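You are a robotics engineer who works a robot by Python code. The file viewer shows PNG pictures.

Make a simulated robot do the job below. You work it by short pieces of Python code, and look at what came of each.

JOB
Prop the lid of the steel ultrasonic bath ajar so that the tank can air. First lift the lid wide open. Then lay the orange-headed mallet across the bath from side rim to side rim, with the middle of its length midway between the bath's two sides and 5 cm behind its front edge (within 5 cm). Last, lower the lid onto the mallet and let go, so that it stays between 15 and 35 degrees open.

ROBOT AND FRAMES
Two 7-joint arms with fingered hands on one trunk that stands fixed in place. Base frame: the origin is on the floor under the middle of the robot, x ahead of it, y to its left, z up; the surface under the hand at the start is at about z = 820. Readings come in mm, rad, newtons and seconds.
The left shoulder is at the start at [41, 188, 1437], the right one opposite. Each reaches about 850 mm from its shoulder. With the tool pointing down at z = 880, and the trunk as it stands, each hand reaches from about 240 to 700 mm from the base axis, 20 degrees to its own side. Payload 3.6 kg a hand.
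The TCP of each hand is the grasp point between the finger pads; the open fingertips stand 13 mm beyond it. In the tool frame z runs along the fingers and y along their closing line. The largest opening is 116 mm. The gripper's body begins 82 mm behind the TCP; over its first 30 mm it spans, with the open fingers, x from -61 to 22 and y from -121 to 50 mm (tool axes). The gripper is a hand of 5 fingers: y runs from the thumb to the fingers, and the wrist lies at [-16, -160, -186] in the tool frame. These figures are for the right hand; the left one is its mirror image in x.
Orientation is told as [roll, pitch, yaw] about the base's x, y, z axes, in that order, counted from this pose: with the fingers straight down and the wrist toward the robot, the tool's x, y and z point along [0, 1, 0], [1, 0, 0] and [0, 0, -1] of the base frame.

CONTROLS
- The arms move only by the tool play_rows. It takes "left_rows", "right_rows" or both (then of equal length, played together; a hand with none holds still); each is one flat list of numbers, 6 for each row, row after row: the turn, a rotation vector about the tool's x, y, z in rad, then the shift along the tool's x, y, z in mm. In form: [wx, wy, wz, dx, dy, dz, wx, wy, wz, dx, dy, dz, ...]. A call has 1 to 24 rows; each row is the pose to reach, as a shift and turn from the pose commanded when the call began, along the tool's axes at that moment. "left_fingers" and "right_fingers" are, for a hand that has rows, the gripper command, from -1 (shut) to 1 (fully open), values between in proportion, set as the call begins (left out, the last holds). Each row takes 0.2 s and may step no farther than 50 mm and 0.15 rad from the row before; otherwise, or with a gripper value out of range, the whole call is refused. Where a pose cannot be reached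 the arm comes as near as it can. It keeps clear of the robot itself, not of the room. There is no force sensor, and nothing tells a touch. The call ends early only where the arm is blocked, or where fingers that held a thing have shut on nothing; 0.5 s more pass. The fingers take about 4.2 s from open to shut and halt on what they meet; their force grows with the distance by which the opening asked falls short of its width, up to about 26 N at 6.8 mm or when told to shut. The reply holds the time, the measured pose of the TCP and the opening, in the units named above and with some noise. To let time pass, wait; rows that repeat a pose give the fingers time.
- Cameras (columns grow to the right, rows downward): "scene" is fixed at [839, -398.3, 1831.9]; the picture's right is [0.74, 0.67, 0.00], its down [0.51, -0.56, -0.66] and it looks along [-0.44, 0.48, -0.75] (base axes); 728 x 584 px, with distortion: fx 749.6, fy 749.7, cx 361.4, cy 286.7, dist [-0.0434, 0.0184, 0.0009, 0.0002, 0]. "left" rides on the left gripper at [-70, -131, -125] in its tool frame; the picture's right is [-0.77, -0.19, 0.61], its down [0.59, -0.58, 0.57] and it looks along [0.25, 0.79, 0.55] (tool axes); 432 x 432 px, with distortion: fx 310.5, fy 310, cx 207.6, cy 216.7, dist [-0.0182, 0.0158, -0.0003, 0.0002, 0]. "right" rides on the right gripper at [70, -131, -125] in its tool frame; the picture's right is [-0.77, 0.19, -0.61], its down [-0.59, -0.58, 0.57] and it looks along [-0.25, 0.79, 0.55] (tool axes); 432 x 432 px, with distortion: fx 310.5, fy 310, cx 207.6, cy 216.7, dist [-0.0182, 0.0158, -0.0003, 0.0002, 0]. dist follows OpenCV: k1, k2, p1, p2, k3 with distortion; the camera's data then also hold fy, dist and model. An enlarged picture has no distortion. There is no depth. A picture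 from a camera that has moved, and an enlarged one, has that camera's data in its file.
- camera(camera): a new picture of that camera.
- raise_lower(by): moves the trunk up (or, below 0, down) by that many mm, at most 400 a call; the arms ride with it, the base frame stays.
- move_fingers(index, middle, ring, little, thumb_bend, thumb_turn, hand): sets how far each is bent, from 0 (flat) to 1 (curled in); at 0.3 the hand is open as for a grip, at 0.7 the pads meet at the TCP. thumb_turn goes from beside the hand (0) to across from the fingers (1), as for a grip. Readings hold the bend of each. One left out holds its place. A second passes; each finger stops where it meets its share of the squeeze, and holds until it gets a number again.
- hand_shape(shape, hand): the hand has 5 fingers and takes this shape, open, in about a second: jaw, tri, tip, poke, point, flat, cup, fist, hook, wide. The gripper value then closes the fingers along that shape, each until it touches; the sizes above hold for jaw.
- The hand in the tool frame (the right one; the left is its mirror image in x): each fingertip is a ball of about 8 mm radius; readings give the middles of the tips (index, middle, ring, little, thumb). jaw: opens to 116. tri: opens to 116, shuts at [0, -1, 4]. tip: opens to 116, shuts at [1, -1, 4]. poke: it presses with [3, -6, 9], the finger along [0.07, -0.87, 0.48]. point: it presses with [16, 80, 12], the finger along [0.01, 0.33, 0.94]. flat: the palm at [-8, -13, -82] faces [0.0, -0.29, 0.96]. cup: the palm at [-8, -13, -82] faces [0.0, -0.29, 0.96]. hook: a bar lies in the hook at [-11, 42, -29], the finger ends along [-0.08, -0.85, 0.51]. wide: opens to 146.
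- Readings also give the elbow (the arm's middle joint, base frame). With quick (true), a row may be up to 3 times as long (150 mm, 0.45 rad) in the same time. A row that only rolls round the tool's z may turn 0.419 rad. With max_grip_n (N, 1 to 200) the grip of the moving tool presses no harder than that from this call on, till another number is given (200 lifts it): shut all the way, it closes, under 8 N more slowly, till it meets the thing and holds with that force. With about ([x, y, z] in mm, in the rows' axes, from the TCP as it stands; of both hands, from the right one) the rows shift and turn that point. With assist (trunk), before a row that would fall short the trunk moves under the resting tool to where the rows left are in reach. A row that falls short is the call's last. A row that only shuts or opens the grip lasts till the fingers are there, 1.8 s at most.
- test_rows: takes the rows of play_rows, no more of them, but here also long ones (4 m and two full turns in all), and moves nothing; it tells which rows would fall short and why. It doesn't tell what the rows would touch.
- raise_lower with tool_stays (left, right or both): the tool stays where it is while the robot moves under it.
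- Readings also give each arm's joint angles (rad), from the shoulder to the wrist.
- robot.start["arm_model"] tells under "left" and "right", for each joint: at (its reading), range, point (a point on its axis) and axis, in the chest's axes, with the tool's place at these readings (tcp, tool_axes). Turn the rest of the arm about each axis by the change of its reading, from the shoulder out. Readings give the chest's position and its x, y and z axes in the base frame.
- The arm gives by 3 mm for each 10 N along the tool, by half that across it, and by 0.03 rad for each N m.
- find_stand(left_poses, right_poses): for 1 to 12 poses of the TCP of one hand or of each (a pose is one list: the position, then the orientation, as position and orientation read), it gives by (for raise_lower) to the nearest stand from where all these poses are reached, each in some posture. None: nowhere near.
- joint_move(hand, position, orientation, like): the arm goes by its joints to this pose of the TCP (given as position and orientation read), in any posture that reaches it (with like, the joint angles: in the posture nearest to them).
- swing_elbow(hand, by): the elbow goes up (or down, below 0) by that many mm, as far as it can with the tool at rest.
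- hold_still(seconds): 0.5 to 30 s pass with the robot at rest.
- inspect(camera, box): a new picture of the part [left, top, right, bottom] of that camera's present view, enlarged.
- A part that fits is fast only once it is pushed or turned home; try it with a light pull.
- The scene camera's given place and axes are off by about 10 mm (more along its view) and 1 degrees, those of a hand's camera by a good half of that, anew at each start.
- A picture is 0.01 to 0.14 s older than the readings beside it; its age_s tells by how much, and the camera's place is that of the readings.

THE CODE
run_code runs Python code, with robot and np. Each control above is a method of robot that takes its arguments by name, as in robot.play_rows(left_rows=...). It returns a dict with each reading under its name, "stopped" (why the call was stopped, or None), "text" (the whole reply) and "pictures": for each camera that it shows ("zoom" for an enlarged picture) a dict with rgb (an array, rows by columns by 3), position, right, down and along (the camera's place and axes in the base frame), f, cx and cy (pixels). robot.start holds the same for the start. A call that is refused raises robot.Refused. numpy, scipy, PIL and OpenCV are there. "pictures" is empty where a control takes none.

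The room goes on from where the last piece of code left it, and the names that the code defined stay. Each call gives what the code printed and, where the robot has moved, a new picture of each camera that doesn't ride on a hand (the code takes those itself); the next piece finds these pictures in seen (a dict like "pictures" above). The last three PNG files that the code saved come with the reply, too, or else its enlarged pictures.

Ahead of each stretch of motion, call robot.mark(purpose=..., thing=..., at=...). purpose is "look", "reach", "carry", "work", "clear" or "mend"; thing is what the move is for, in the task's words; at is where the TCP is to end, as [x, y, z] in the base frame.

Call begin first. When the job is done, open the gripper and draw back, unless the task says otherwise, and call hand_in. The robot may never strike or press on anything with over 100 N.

Request:
begin()

```text
The code runs in /workdir/runs/start0.
time: 0.0
left_position: [496.3, 132.5, 1387.4]
left_orientation: [-0.001, 0.0, -0.003]
left_width: 115.8
left_shape: jaw
left_bend: [0.3, 0.3, 0.3, 0.3, 0.3, 0.98]
left_fingertips: [[-8.8, 65.6, 5.1], [10.4, 66.1, 4.8], [27.7, 65.4, -0.4], [43.8, 65.6, -20.1], [-0.7, -66.4, 3.5]]
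left_joint angles: [1.292, 1.119, -0.672, 2.19, 1.065, -1.7, 1.185]
left_elbow: [263.8, 407.6, 1462.0]
right_position: [529.0, -307.6, 1410.3]
right_orientation: [0.001, 0.002, -0.001]
right_width: 115.9
right_shape: jaw
right_bend: [0.3, 0.3, 0.3, 0.3, 0.3, 0.98]
right_fingertips: [[8.4, 65.8, 5.0], [-10.1, 65.5, 4.5], [-28.1, 66.5, 0.0], [-44.2, 66.4, -19.8], [0.0, -66.6, 4.1]]
right_joint angles: [0.909, 1.401, -0.279, 1.913, 1.236, -1.449, 0.644]
right_elbow: [170.9, -474.8, 1444.4]
trunk travel left (down, up): [-615.0, 147.0]
chest position: [2.3, 0.0, 1422.8]
chest axes: [[1.0, -0.0004, -0.0061], [0.0004, 1.0, 0.0001], [0.0061, -0.0001, 1.0]]
at 0 s; pictures: scene
```

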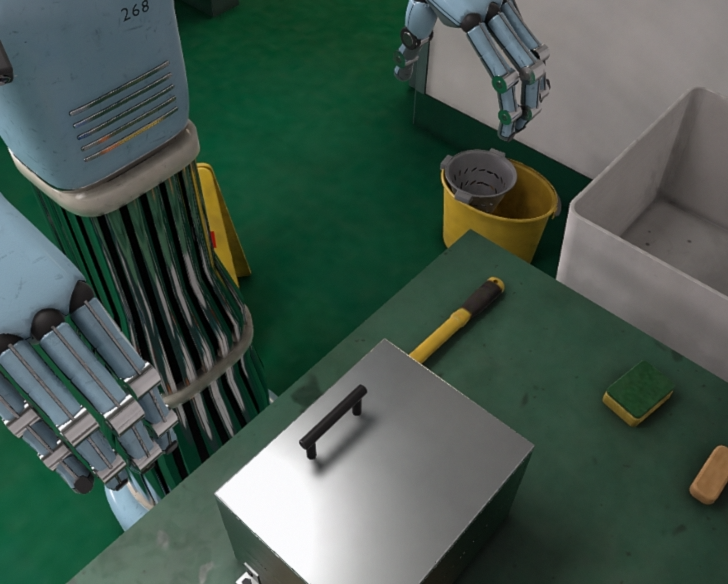

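```python
from PIL import Image
import cv2, json
def save(p,name,s=1):
    im=Image.fromarray(p['rgb'])
    if s!=1: im=im.resize((int(im.width*s),int(im.height*s)),Image.LANCZOS)
    im.save(name)
P0={}
for c in ['scene','left','right']:
    r=robot.camera(camera=c)
    P0[c]=r['pictures'][c]
    print(c,{k:v for k,v in P0[c].items() if k!='rgb'})
    save(P0[c],c+'0.png',2)
print(robot.start.keys())
print(robot.start['arm_model'])
```

```text
scene {'position': array([ 839. , -398.3, 1831.9]), 'right': array([0.7389, 0.6739, 0.    ]), 'down': array([ 0.5085, -0.5575, -0.6562]), 'along': array([-0.4422,  0.4848, -0.7546]), 'f': 749.6, 'cx': 361.4, 'cy': 286.7, 'fy': 749.7, 'dist': array([-0.0434,  0.0184,  0.0009,  0.0002,  0.    ]), 'model': 'radial', 'age_s': 0.091}
left {'position': array([ 364.4,   61.3, 1511.7]), 'right': array([-0.187 , -0.7685, -0.6118]), 'down': array([-0.5763,  0.5902, -0.5652]), 'along': array([ 0.7955,  0.2469, -0.5533]), 'f': 310.5, 'cx': 207.6, 'cy': 216.7, 'fy': 310.0, 'dist': array([-0.0182,  0.0158, -0.0003,  0.0002,  0.    ]), 'model': 'radial', 'age_s': 0.109}
right {'position': array([ 399. , -239.8, 1533.5]), 'right': array([ 0.1882, -0.7701,  0.6096]), 'down': array([-0.5771, -0.5888, -0.5658]), 'along': array([ 0.7947, -0.2453, -0.5552]), 'f': 310.5, 'cx': 207.6, 'cy': 216.7, 'fy': 310.0, 'dist': array([-0.0182,  0.0158, -0.0003,  0.0002,  0.    ]), 'model': 'radial', 'age_s': 0.105}
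dict_keys(['stopped', 'text', 'time', 'left_position', 'left_orientation', 'left_width', 'left_shape', 'left_bend', 'left_fingertips', 'left_joint angles', 'left_elbow', 'right_position', 'right_orientation', 'right_width', 'right_shape', 'right_bend', 'right_fingertips', 'right_joint angles', 'right_elbow', 'trunk travel left (down, up)', 'chest position', 'chest axes', 'pictures', 'arm_model'])
{'left': {'at': [1.29085, 1.11876, -0.6716, 2.19021, 1.06465, -1.70082, 1.18543], 'range': [[-1.15192, 2.96706], [-0.40143, 2.56563], [-2.56563, 2.56563], [0.03491, 2.51327], [-2.86234, 2.86234], [-2.00713, 2.00713], [-3.00197, 3.00197]], 'point': [[19.6, 124.7, 0.1], [38.9, 188.5, 14.0], [100.4, 259.0, 17.3], [262.8, 406.3, 38.9], [303.3, 329.5, 81.4], [332.8, 149.6, 152.8], [373.9, 149.5, 116.3]], 'axis': [[0.0001, -0.9554, -0.2954], [0.2761, -0.2839, 0.9183], [-0.6565, -0.7535, -0.0356], [0.3777, -0.2876, -0.8801], [-0.1504, 0.9189, -0.3648], [-0.616, -0.3757, -0.6924], [-0.7472, 0.0004, 0.6645]], 'slides': [False, False, False, False, False, False, False], 'tcp': [494.0, 133.3, -32.5], 'tool_axes': [[0.0005, 1.0, -0.0001], [1.0, -0.0005, 0.0062], [0.0062, -0.0001, -1.0]]}, 'right': {'at': [0.90967, 1.4022, -0.27978, 1.91375, 1.23517, -1.44862, 0.6435], 'range': [[-1.15192, 2.96706], [-0.40143, 2.56563], [-2.56563, 2.56563], [0.03491, 2.51327], [-2.86234, 2.86234], [-2.00713, 2.00713], [-3.00197, 3.00197]], 'point': [[19.6, -124.4, 0.1], [35.5, -190.2, 7.6], [68.8, -277.6, 7.5], [169.6, -472.9, 23.1], [244.1, -440.8, 75.6], [365.3, -324.2, 175.9], [406.4, -324.2, 139.3]], 'axis': [[-0.0001, -0.9553, 0.2956], [-0.6138, -0.2333, -0.7542], [0.3565, -0.9343, -0.0011], [-0.5075, -0.1946, 0.8394], [0.619, 0.5954, 0.5122], [0.3989, -0.8001, 0.448], [0.747, 0.0002, -0.6648]], 'slides':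 [False, False, False, False, False, False, False], 'tcp': [526.5, -307.9, -9.5], 'tool_axes': [[0.0, 1.0, 0.0002], [1.0, 0.0, 0.0058], [0.0058, 0.0002, -1.0]]}}
at 0 s; pictures: scene0.png, left0.png, right0.png
```

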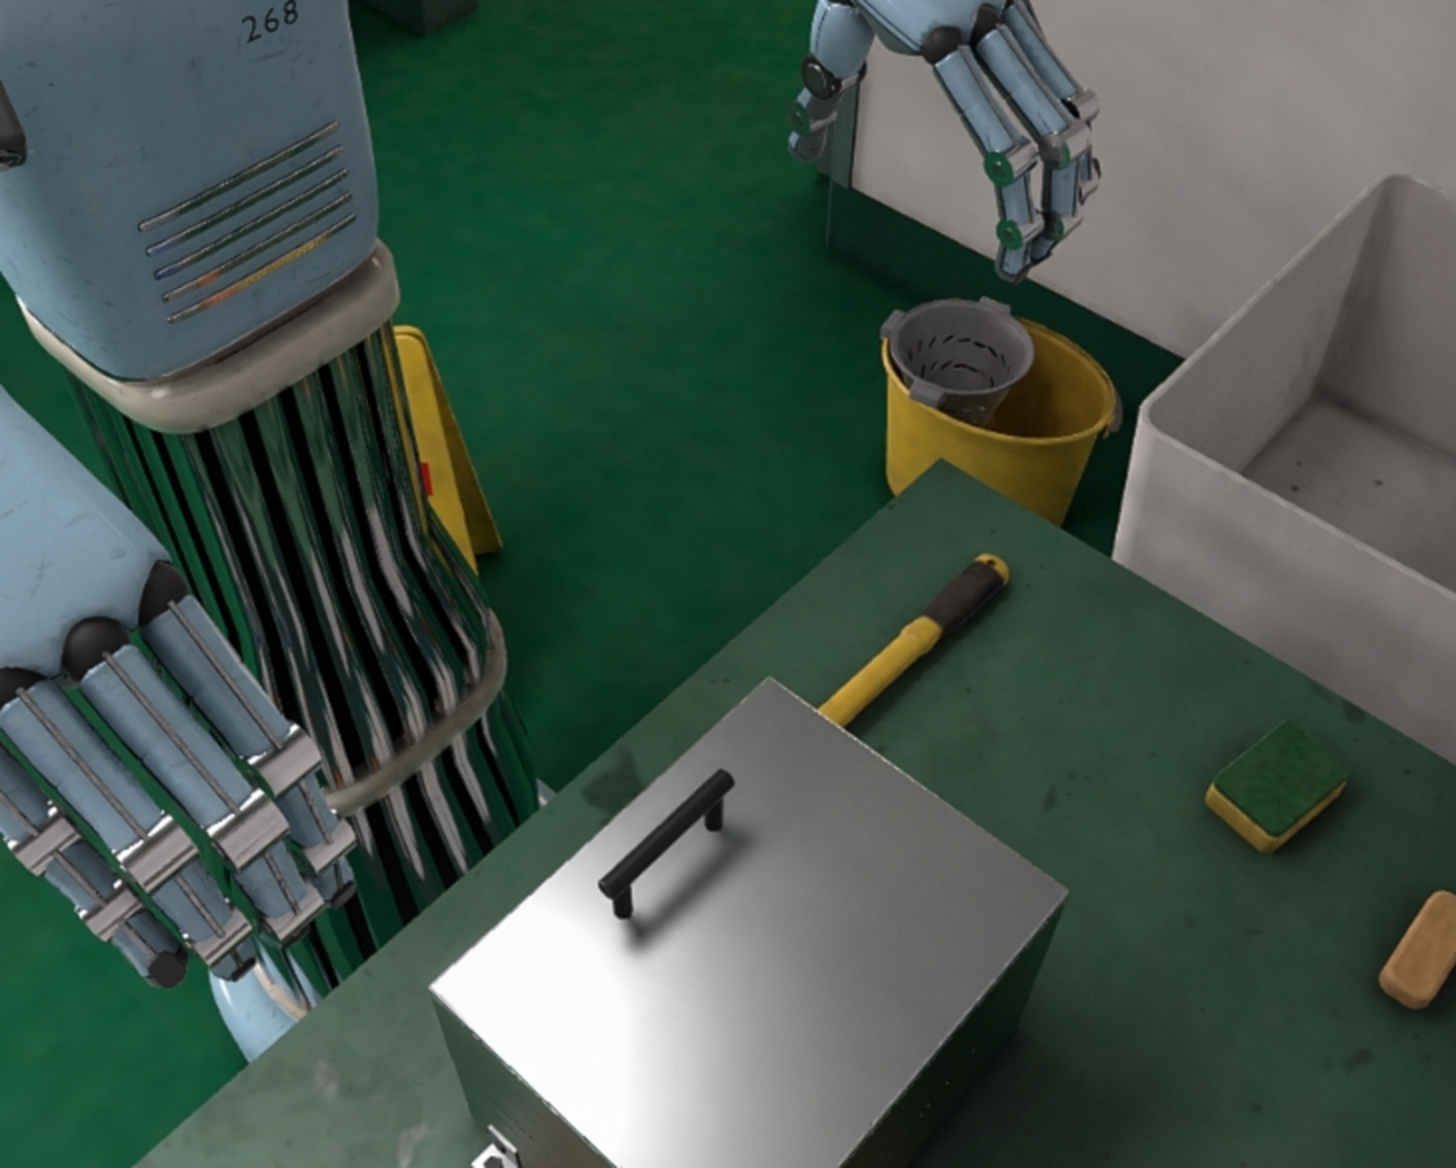

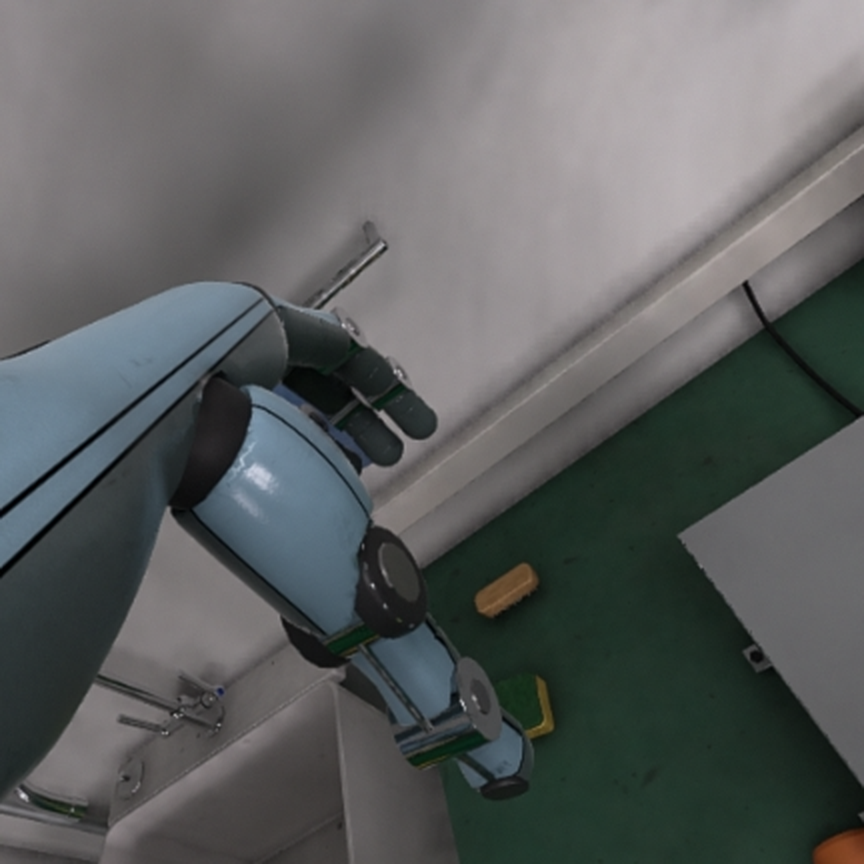

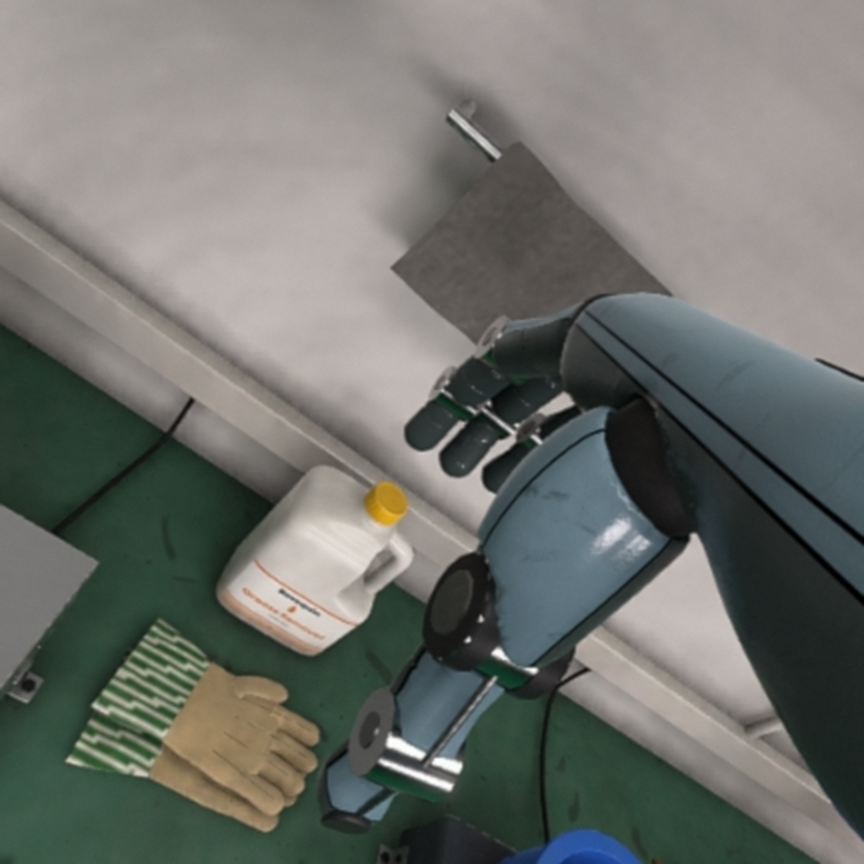

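```python
def ray(p,u,v):
    K=np.array([[p['f'],0,p['cx']],[0,p.get('fy',p['f']),p['cy']],[0,0,1]])
    d=np.array(p['dist']) if 'dist' in p and p['dist'] is not None else np.zeros(5)
    x,y=cv2.undistortPoints(np.array([[[u,v]]],float),K,d)[0,0]
    w=np.array(p['right'])*x+np.array(p['down'])*y+np.array(p['along'])
    return np.array(p['position'],float),w/np.linalg.norm(w)
def atz(p,u,v,z):
    o,w=ray(p,u,v); return o+w*(z-o[2])/w[2]
def tri(*obs):
    A=np.zeros((3,3));b=np.zeros(3);rs=[]
    for p,u,v in obs:
        o,w=ray(p,u,v);M=np.eye(3)-np.outer(w,w);A+=M;b+=M@o;rs.append((o,w,M))
    X=np.linalg.solve(A,b)
    return X,[round(float(np.linalg.norm(M@(X-o))),1) for o,w,M in rs]
def proj(p,X):
    X=np.atleast_2d(np.array(X,float))-p['position']
    c=np.stack([X@p['right'],X@p['down'],X@p['along']],1)
    K=np.array([[p['f'],0,p['cx']],[0,p.get('fy',p['f']),p['cy']],[0,0,1]])
    d=np.array(p['dist']) if 'dist' in p and p['dist'] is not None else np.zeros(5)
    return cv2.projectPoints(c,np.zeros(3),np.zeros(3),K,d)[0][:,0]
np.set_printoptions(precision=1,suppress=True)
def h(u,v,s=2): return ((u+.5)/s-.5,(v+.5)/s-.5)
S=P0['scene'];L=P0['left'];Rr=P0['right']
X,e=tri((S,*h(1068,890)),(L,*h(679,537)));print('back-left',X,e)
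z=X[2]
for n,uv in dict(fl=(770,678),bl=(1068,890),fr=(431,988)).items(): print(n,atz(S,*h(*uv),z))
print('br',atz(Rr,*h(99,563),z))
print('table corner',atz(S,*h(941,460),820),atz(S,*h(135,1166),820))
print('mallet end',atz(S,*h(995,562),835),atz(S,*h(830,715),840))
print('head',atz(L,*h(835,845),870))
r=robot.inspect(camera='scene',box=[280,360,400,480]);Z1=r['pictures']['zoom'];save(Z1,'z1.png')
r=robot.inspect(camera='scene',box=[380,255,520,395]);Z2=r['pictures']['zoom'];save(Z2,'z2.png')
r=robot.inspect(camera='left',box=[312,312,432,432]);Z3=r['pictures']['zoom'];save(Z3,'z3.png')
print(Z1['rgb'].shape)
```

```text
back-left [ 692.1   70.6 1031. ] [0.6, 0.6]
fl [ 454.8   69.2 1031. ]
bl [ 691.8   70.  1031. ]
fr [ 457.7 -228.8 1031. ]
br [ 693.3 -226.5 1031. ]
table corner [302.7 499.5 820. ] [ 308.9 -403.5  820. ]
mallet end [423.7 415.2 835. ] [423.8 185.3 840. ]
head [500.5 118.2 870. ]
(581, 728, 3)
at 0 s; pictures: z1.png, z2.png, z3.png
```

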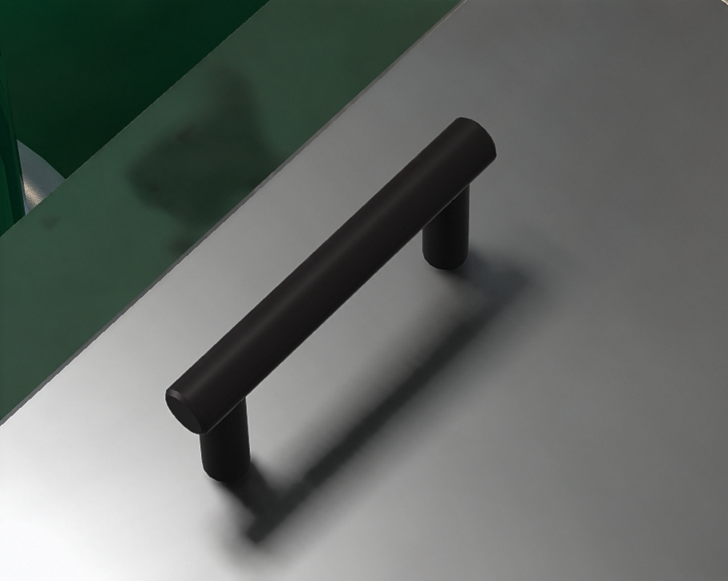

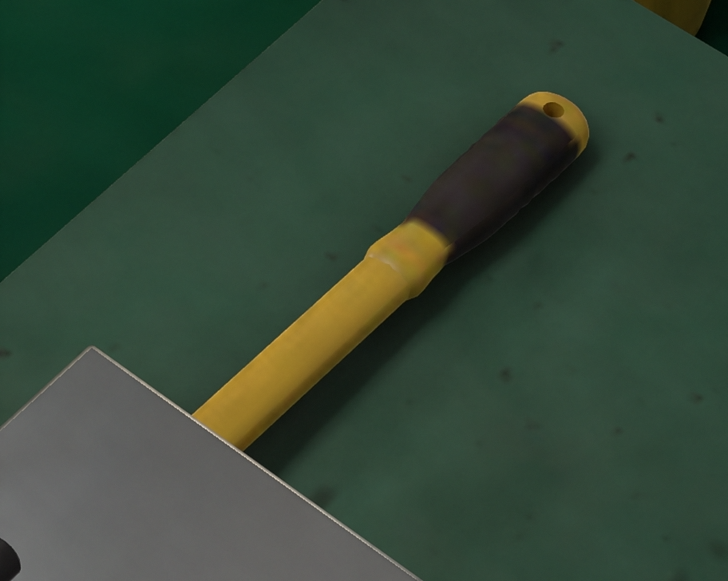

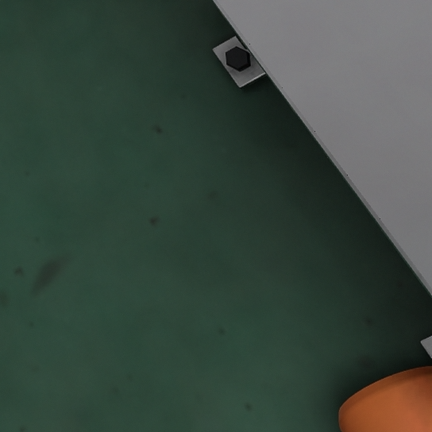

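```python
from scipy.spatial.transform import Rotation as Rot
from scipy.optimize import least_squares
pa=atz(Z1,445,256,1031);pb=atz(Z1,226,467,1031);print('posts',pa,pb)
for zz in (1060,1065,1070,1075): print(zz,atz(Z1,185,411,zz),atz(Z1,476,139,zz))
R0=np.array([[0,1,0],[1,0,0],[0,0,-1]],float).T
def Rof(rpy): return Rot.from_euler('xyz',rpy).as_matrix()@R0
def rpy_of(R): return Rot.from_matrix(R@R0.T).as_euler('xyz')
H=np.array([692,-79,1031.]);B0=np.array([500,-79,1068.])
def barpos(th): return H+Rot.from_euler('y',th,degrees=True).apply(B0-H)
for th,pit in [(0,0),(0,-30),(0,-45),(0,-60),(0,-70),(45,0),(70,10),(80,10),(80,20),(80,30),(90,10),(90,20),(90,30),(90,45),(100,20),(100,30),(100,45)]:
    r=robot.find_stand(right_poses=[list(barpos(th))+[0,np.radians(pit),0]])
    print(th,pit,barpos(th),r['text'][:200])
```

```text
posts [ 504.8  -40.4 1031. ] [ 505.6 -120.6 1031. ]
1060 [ 500.  -126.7 1060. ] [ 499.5  -22.9 1060. ]
1065 [ 502.2 -128.5 1065. ] [ 501.7  -25.3 1065. ]
1070 [ 504.4 -130.3 1070. ] [ 503.9  -27.8 1070. ]
1075 [ 506.6 -132.  1075. ] [ 506.1  -30.2 1075. ]
0 0 [ 500.  -79. 1068.] by: 0.0
0 -30 [ 500.  -79. 1068.] by: 0.0
0 -45 [ 500.  -79. 1068.] by: 0.0
0 -60 [ 500.  -79. 1068.] by: 0.0
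0 -70 [ 500.  -79. 1068.] by: -100.0
45 0 [ 582.4  -79.  1192.9] by: 0.0
70 10 [ 661.1  -79.  1224.1] by: 0.0
80 10 [ 695.1  -79.  1226.5] by: 0.0
80 20 [ 695.1  -79.  1226.5] by: None
80 30 [ 695.1  -79.  1226.5] by: None
90 10 [ 729.  -79. 1223.] by: None
90 20 [ 729.  -79. 1223.] by: None
90 30 [ 729.  -79. 1223.] by: None
90 45 [ 729.  -79. 1223.] by: None
100 20 [ 761.8  -79.  1213.7] by: None
100 30 [ 761.8  -79.  1213.7] by: None
100 45 [ 761.8  -79.  1213.7] by: None
at 0 s; pictures: scene
```

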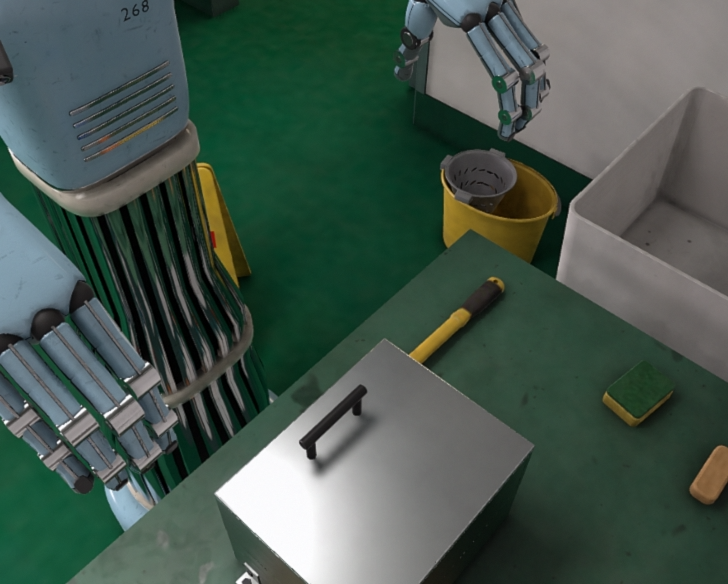

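```python
from PIL import ImageDraw
st=robot.start
def tips(r,hand):
    return np.array(r[hand+'_position'])+np.array(r[hand+'_fingertips'])@Rof(r[hand+'_orientation']).T
def overlay(p,pts,name,s=1,lines=()):
    im=Image.fromarray(p['rgb']).resize((int(p['rgb'].shape[1]*s),int(p['rgb'].shape[0]*s)),Image.LANCZOS);d=ImageDraw.Draw(im)
    if len(pts):
        for u,v in (proj(p,pts)+.5)*s-.5: d.ellipse([u-3,v-3,u+3,v+3],outline='red')
    for ln in lines:
        q=(proj(p,ln)+.5)*s-.5; d.line([tuple(a) for a in q],fill='cyan')
    im.save(name)
ZL=robot.inspect(camera='scene',box=[380,0,570,152])['pictures']['zoom'];overlay(ZL,tips(st,'left'),'a.png',1.5)
ZR=robot.inspect(camera='scene',box=[20,370,200,514])['pictures']['zoom'];overlay(ZR,tips(st,'right'),'b.png',1.5)
ZB=robot.inspect(camera='scene',box=[380,424,580,584])['pictures']['zoom'];overlay(ZB,[],'c.png',1.5)
```

```text
at 0 s; pictures: a.png, b.png, c.png
```

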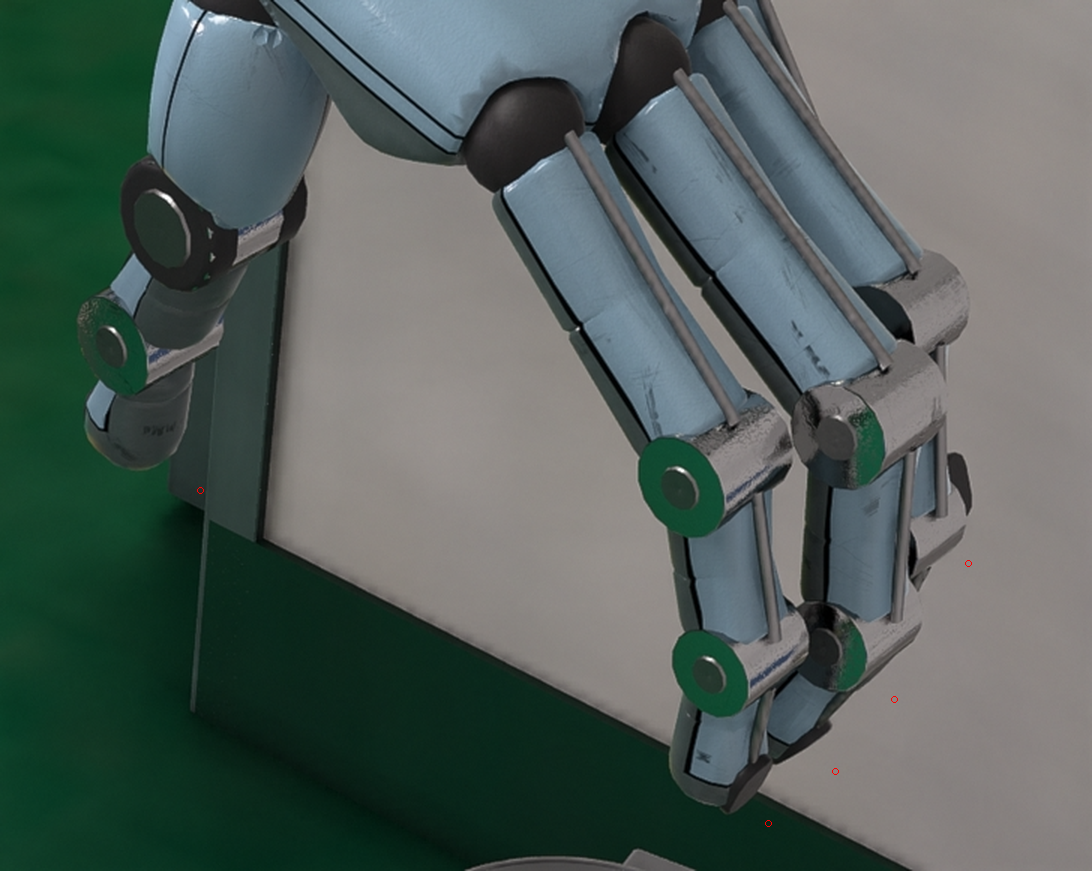

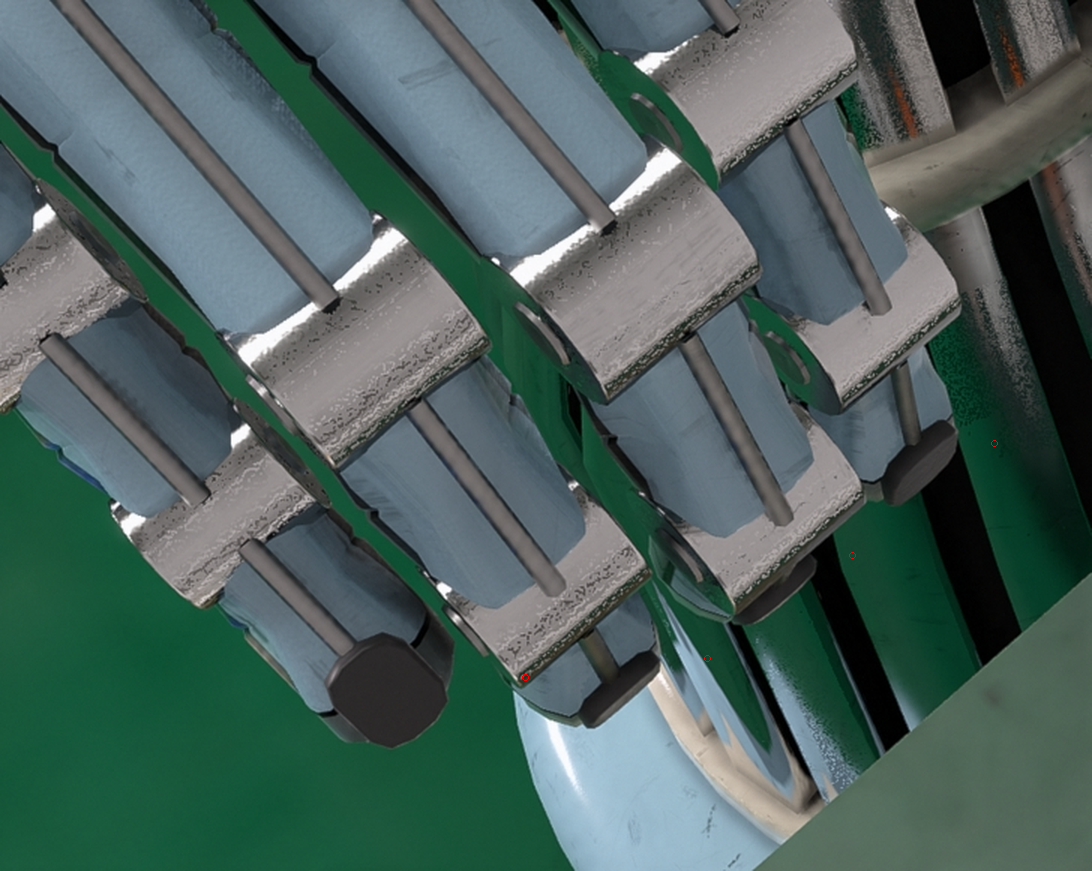

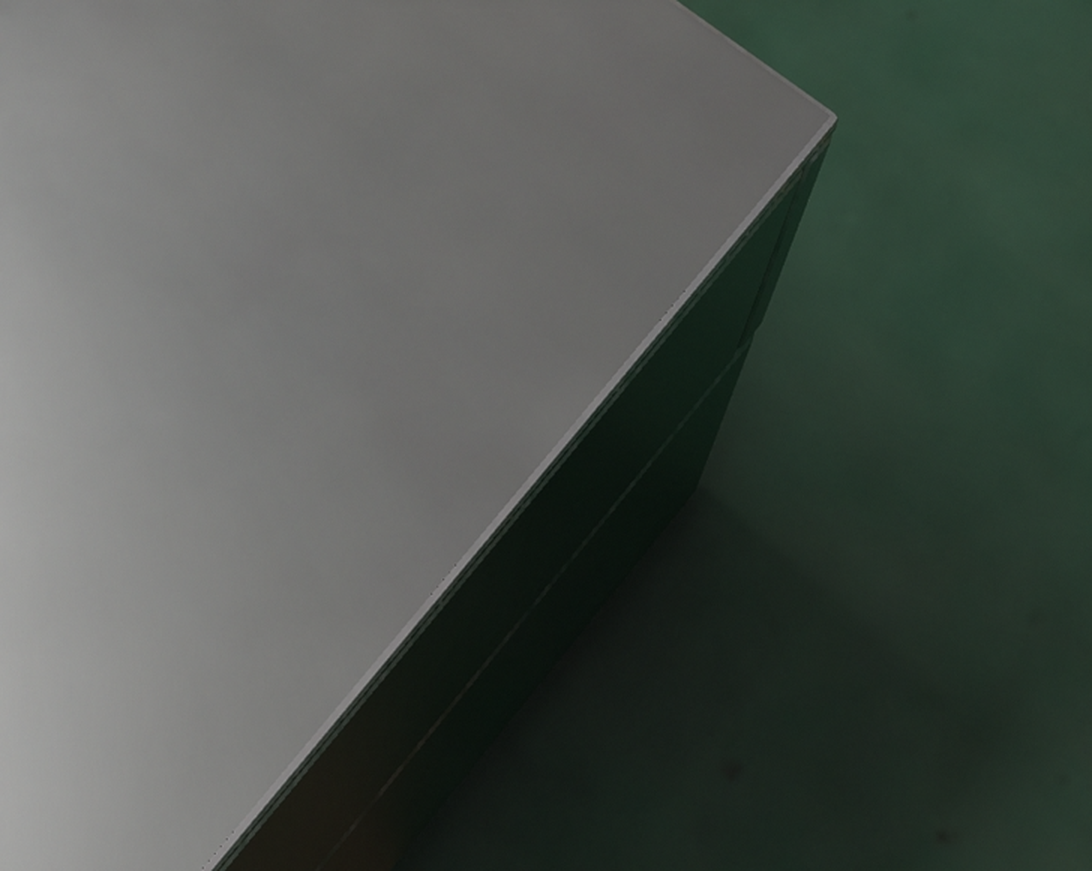

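```python
ZC1=robot.inspect(camera='scene',box=[460,430,580,526])['pictures']['zoom']
ZC2=robot.inspect(camera='scene',box=[195,480,325,584])['pictures']['zoom']
def gam(p,name,g=0.55,s=1.5):
    a=(255*(p['rgb']/255.)**g).astype(np.uint8);save({'rgb':a},name,s)
gam(ZC1,'a.png');gam(ZC2,'b.png')
ZC3=robot.inspect(camera='right',box=[0,240,120,360])['pictures']['zoom'];gam(ZC3,'c.png',0.7,2)
```

```text
at 0 s; pictures: a.png, b.png, c.png
```

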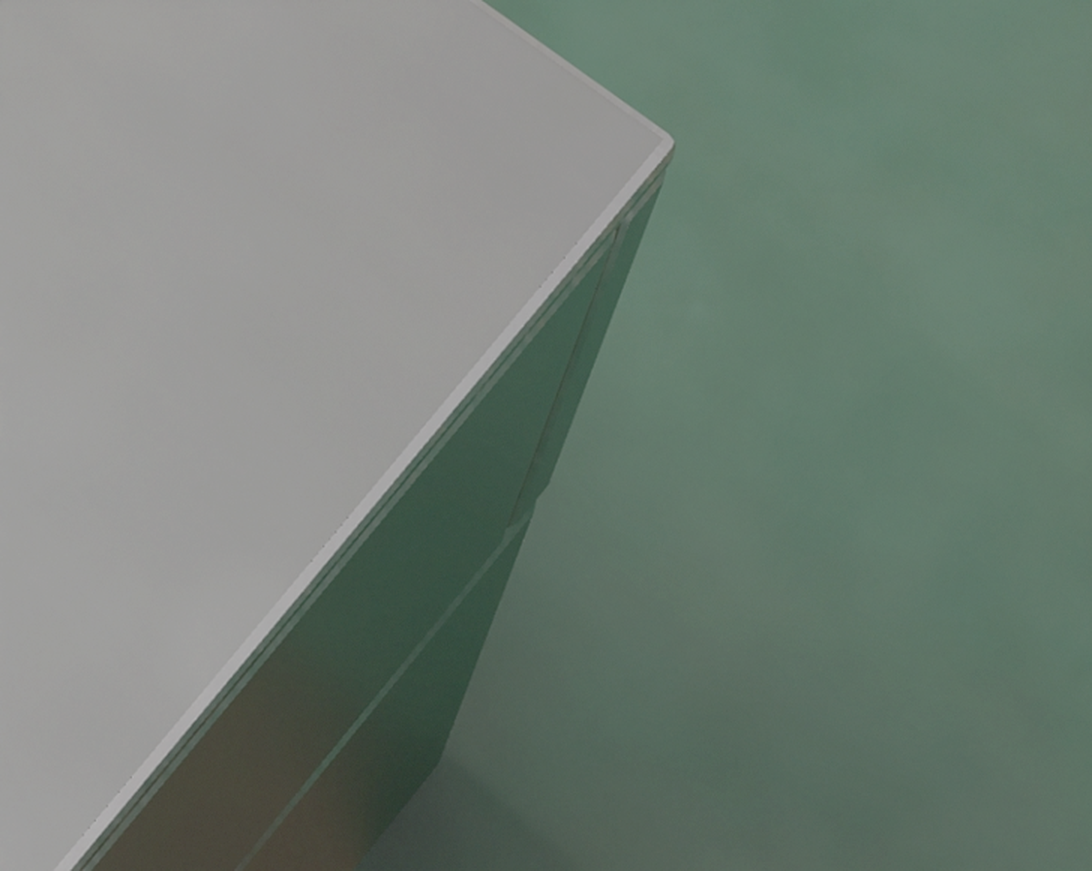

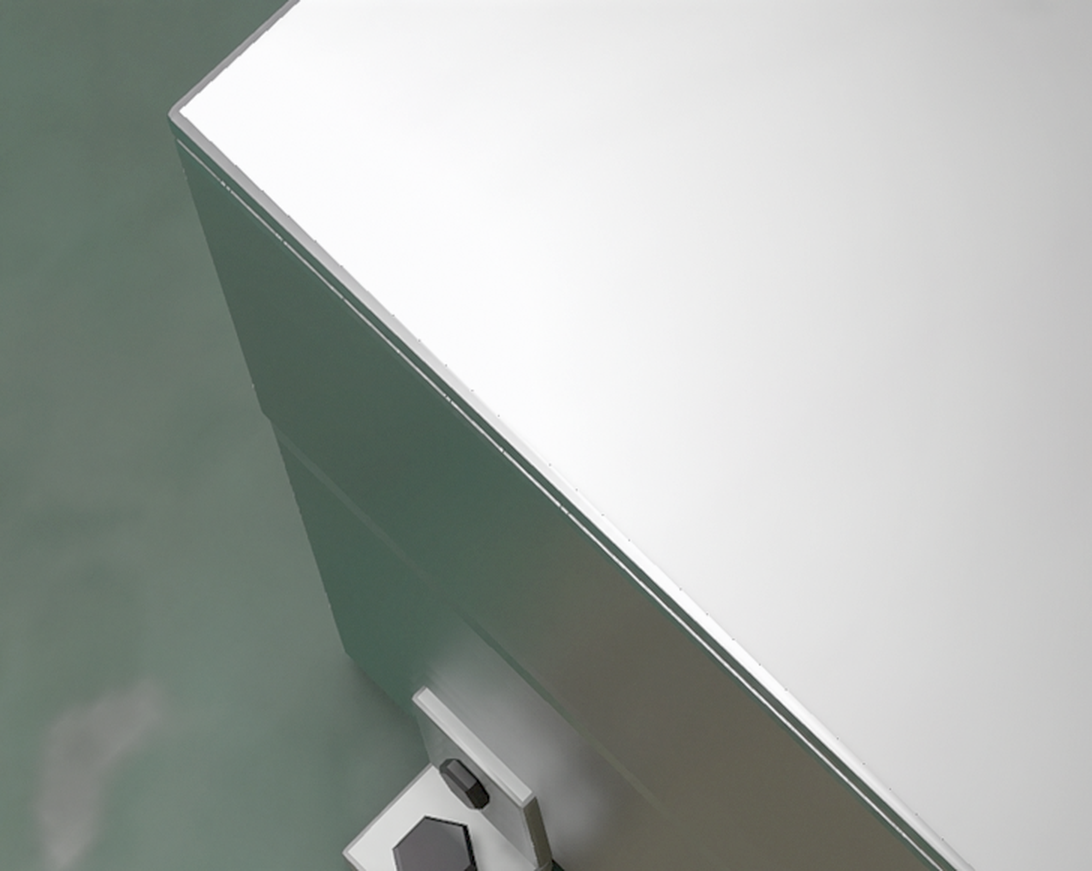

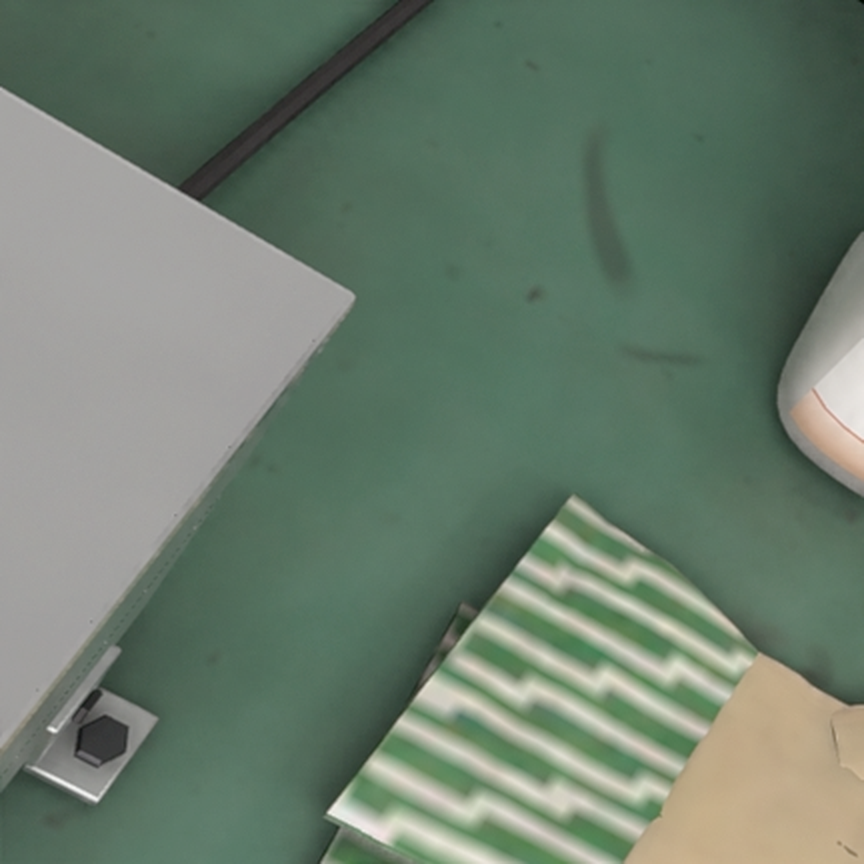

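```python
ZLf=robot.inspect(camera='left',box=[70,160,330,420])['pictures']['zoom'];overlay(ZLf,tips(st,'left'),'a.png',2.5)
ZRf=robot.inspect(camera='right',box=[90,165,350,425])['pictures']['zoom'];overlay(ZRf,tips(st,'right'),'b.png',2.5)
ZLt=robot.inspect(camera='left',box=[225,250,405,430])['pictures']['zoom'];gam(ZLt,'c.png',0.7,2.5)
```

```text
at 0 s; pictures: a.png, b.png, c.png
```

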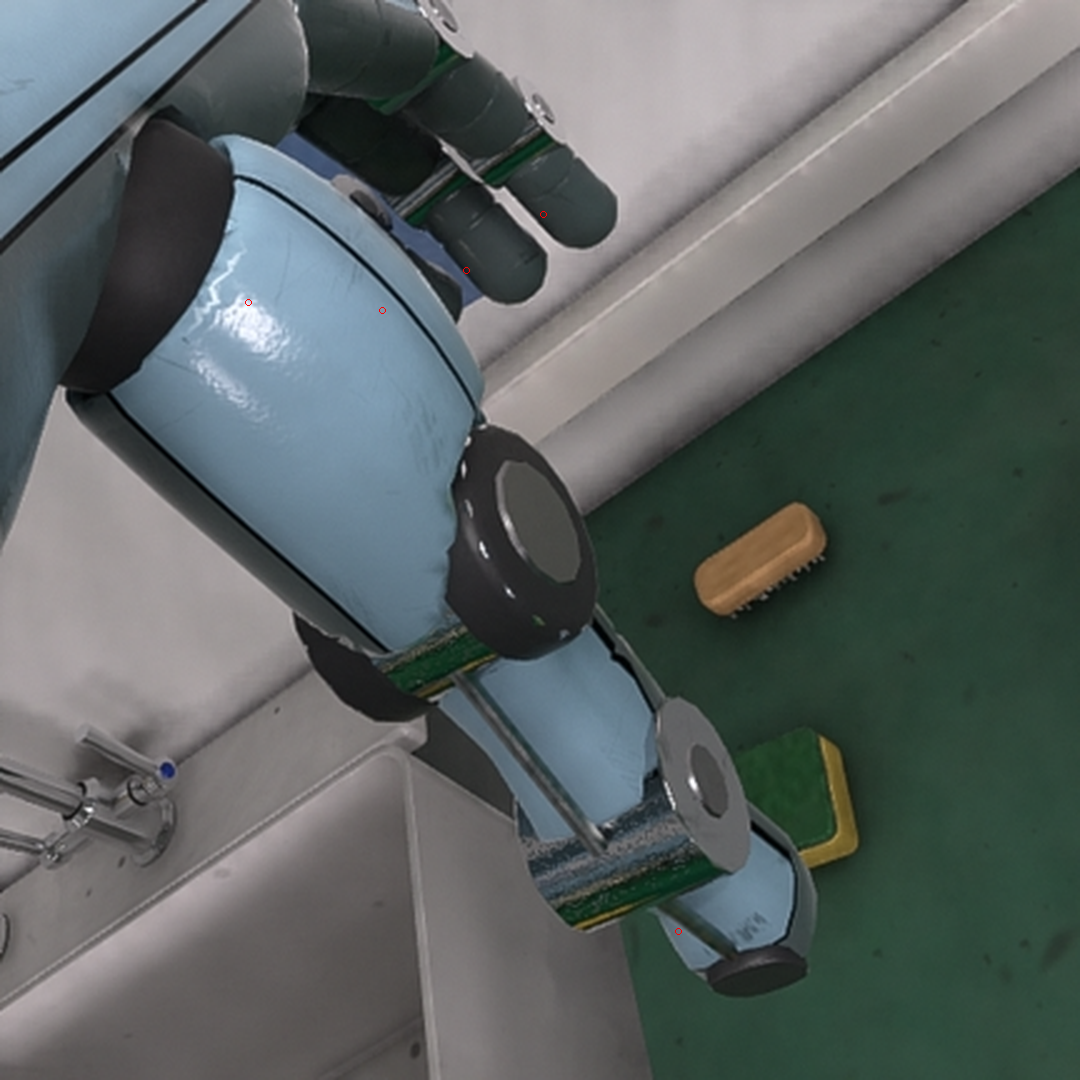

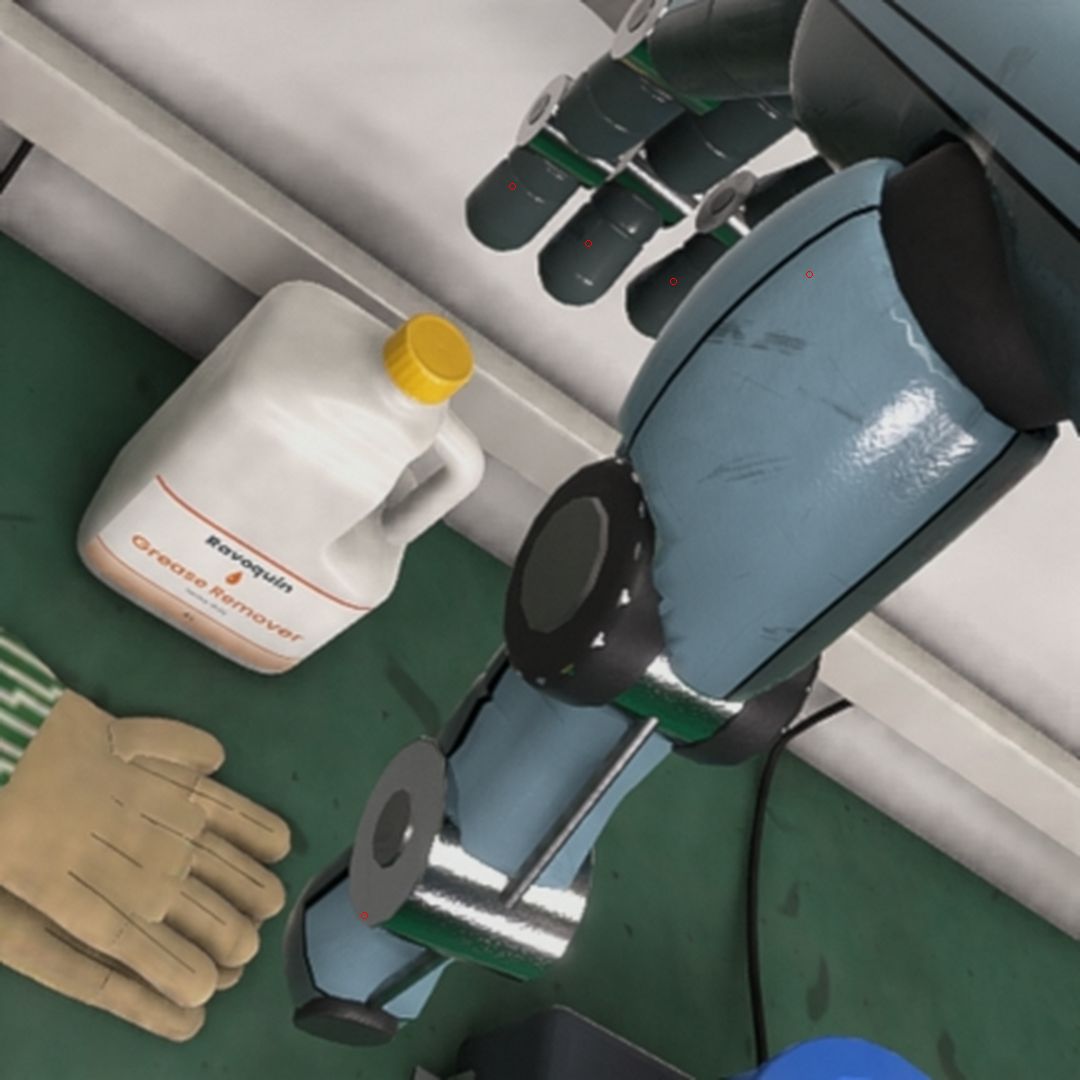

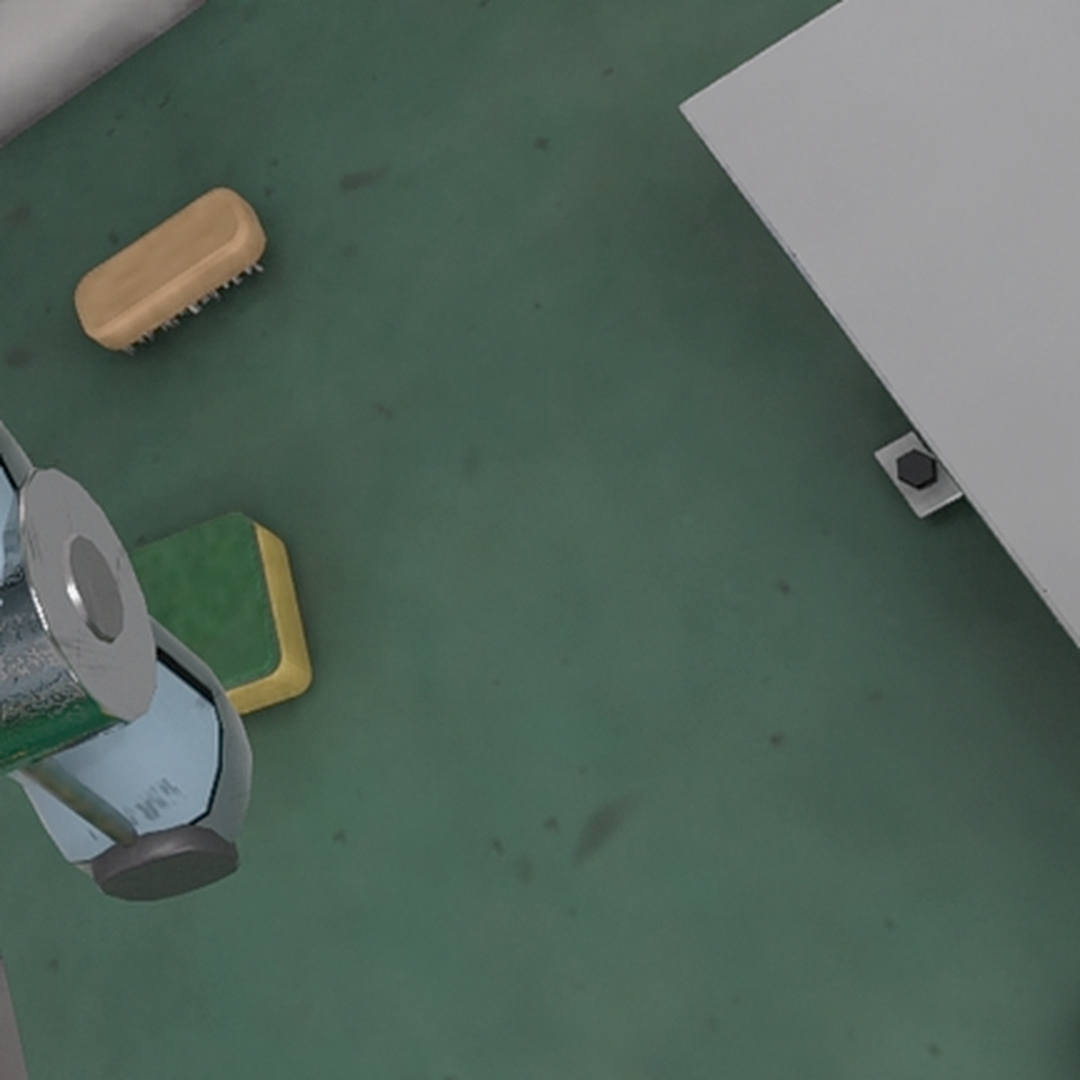

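```python
ZSt=robot.inspect(camera='scene',box=[450,330,728,584])['pictures']['zoom'];gam(ZSt,'d.png',0.7,1.5)
```

```text
at 0 s; pictures: d.png
```

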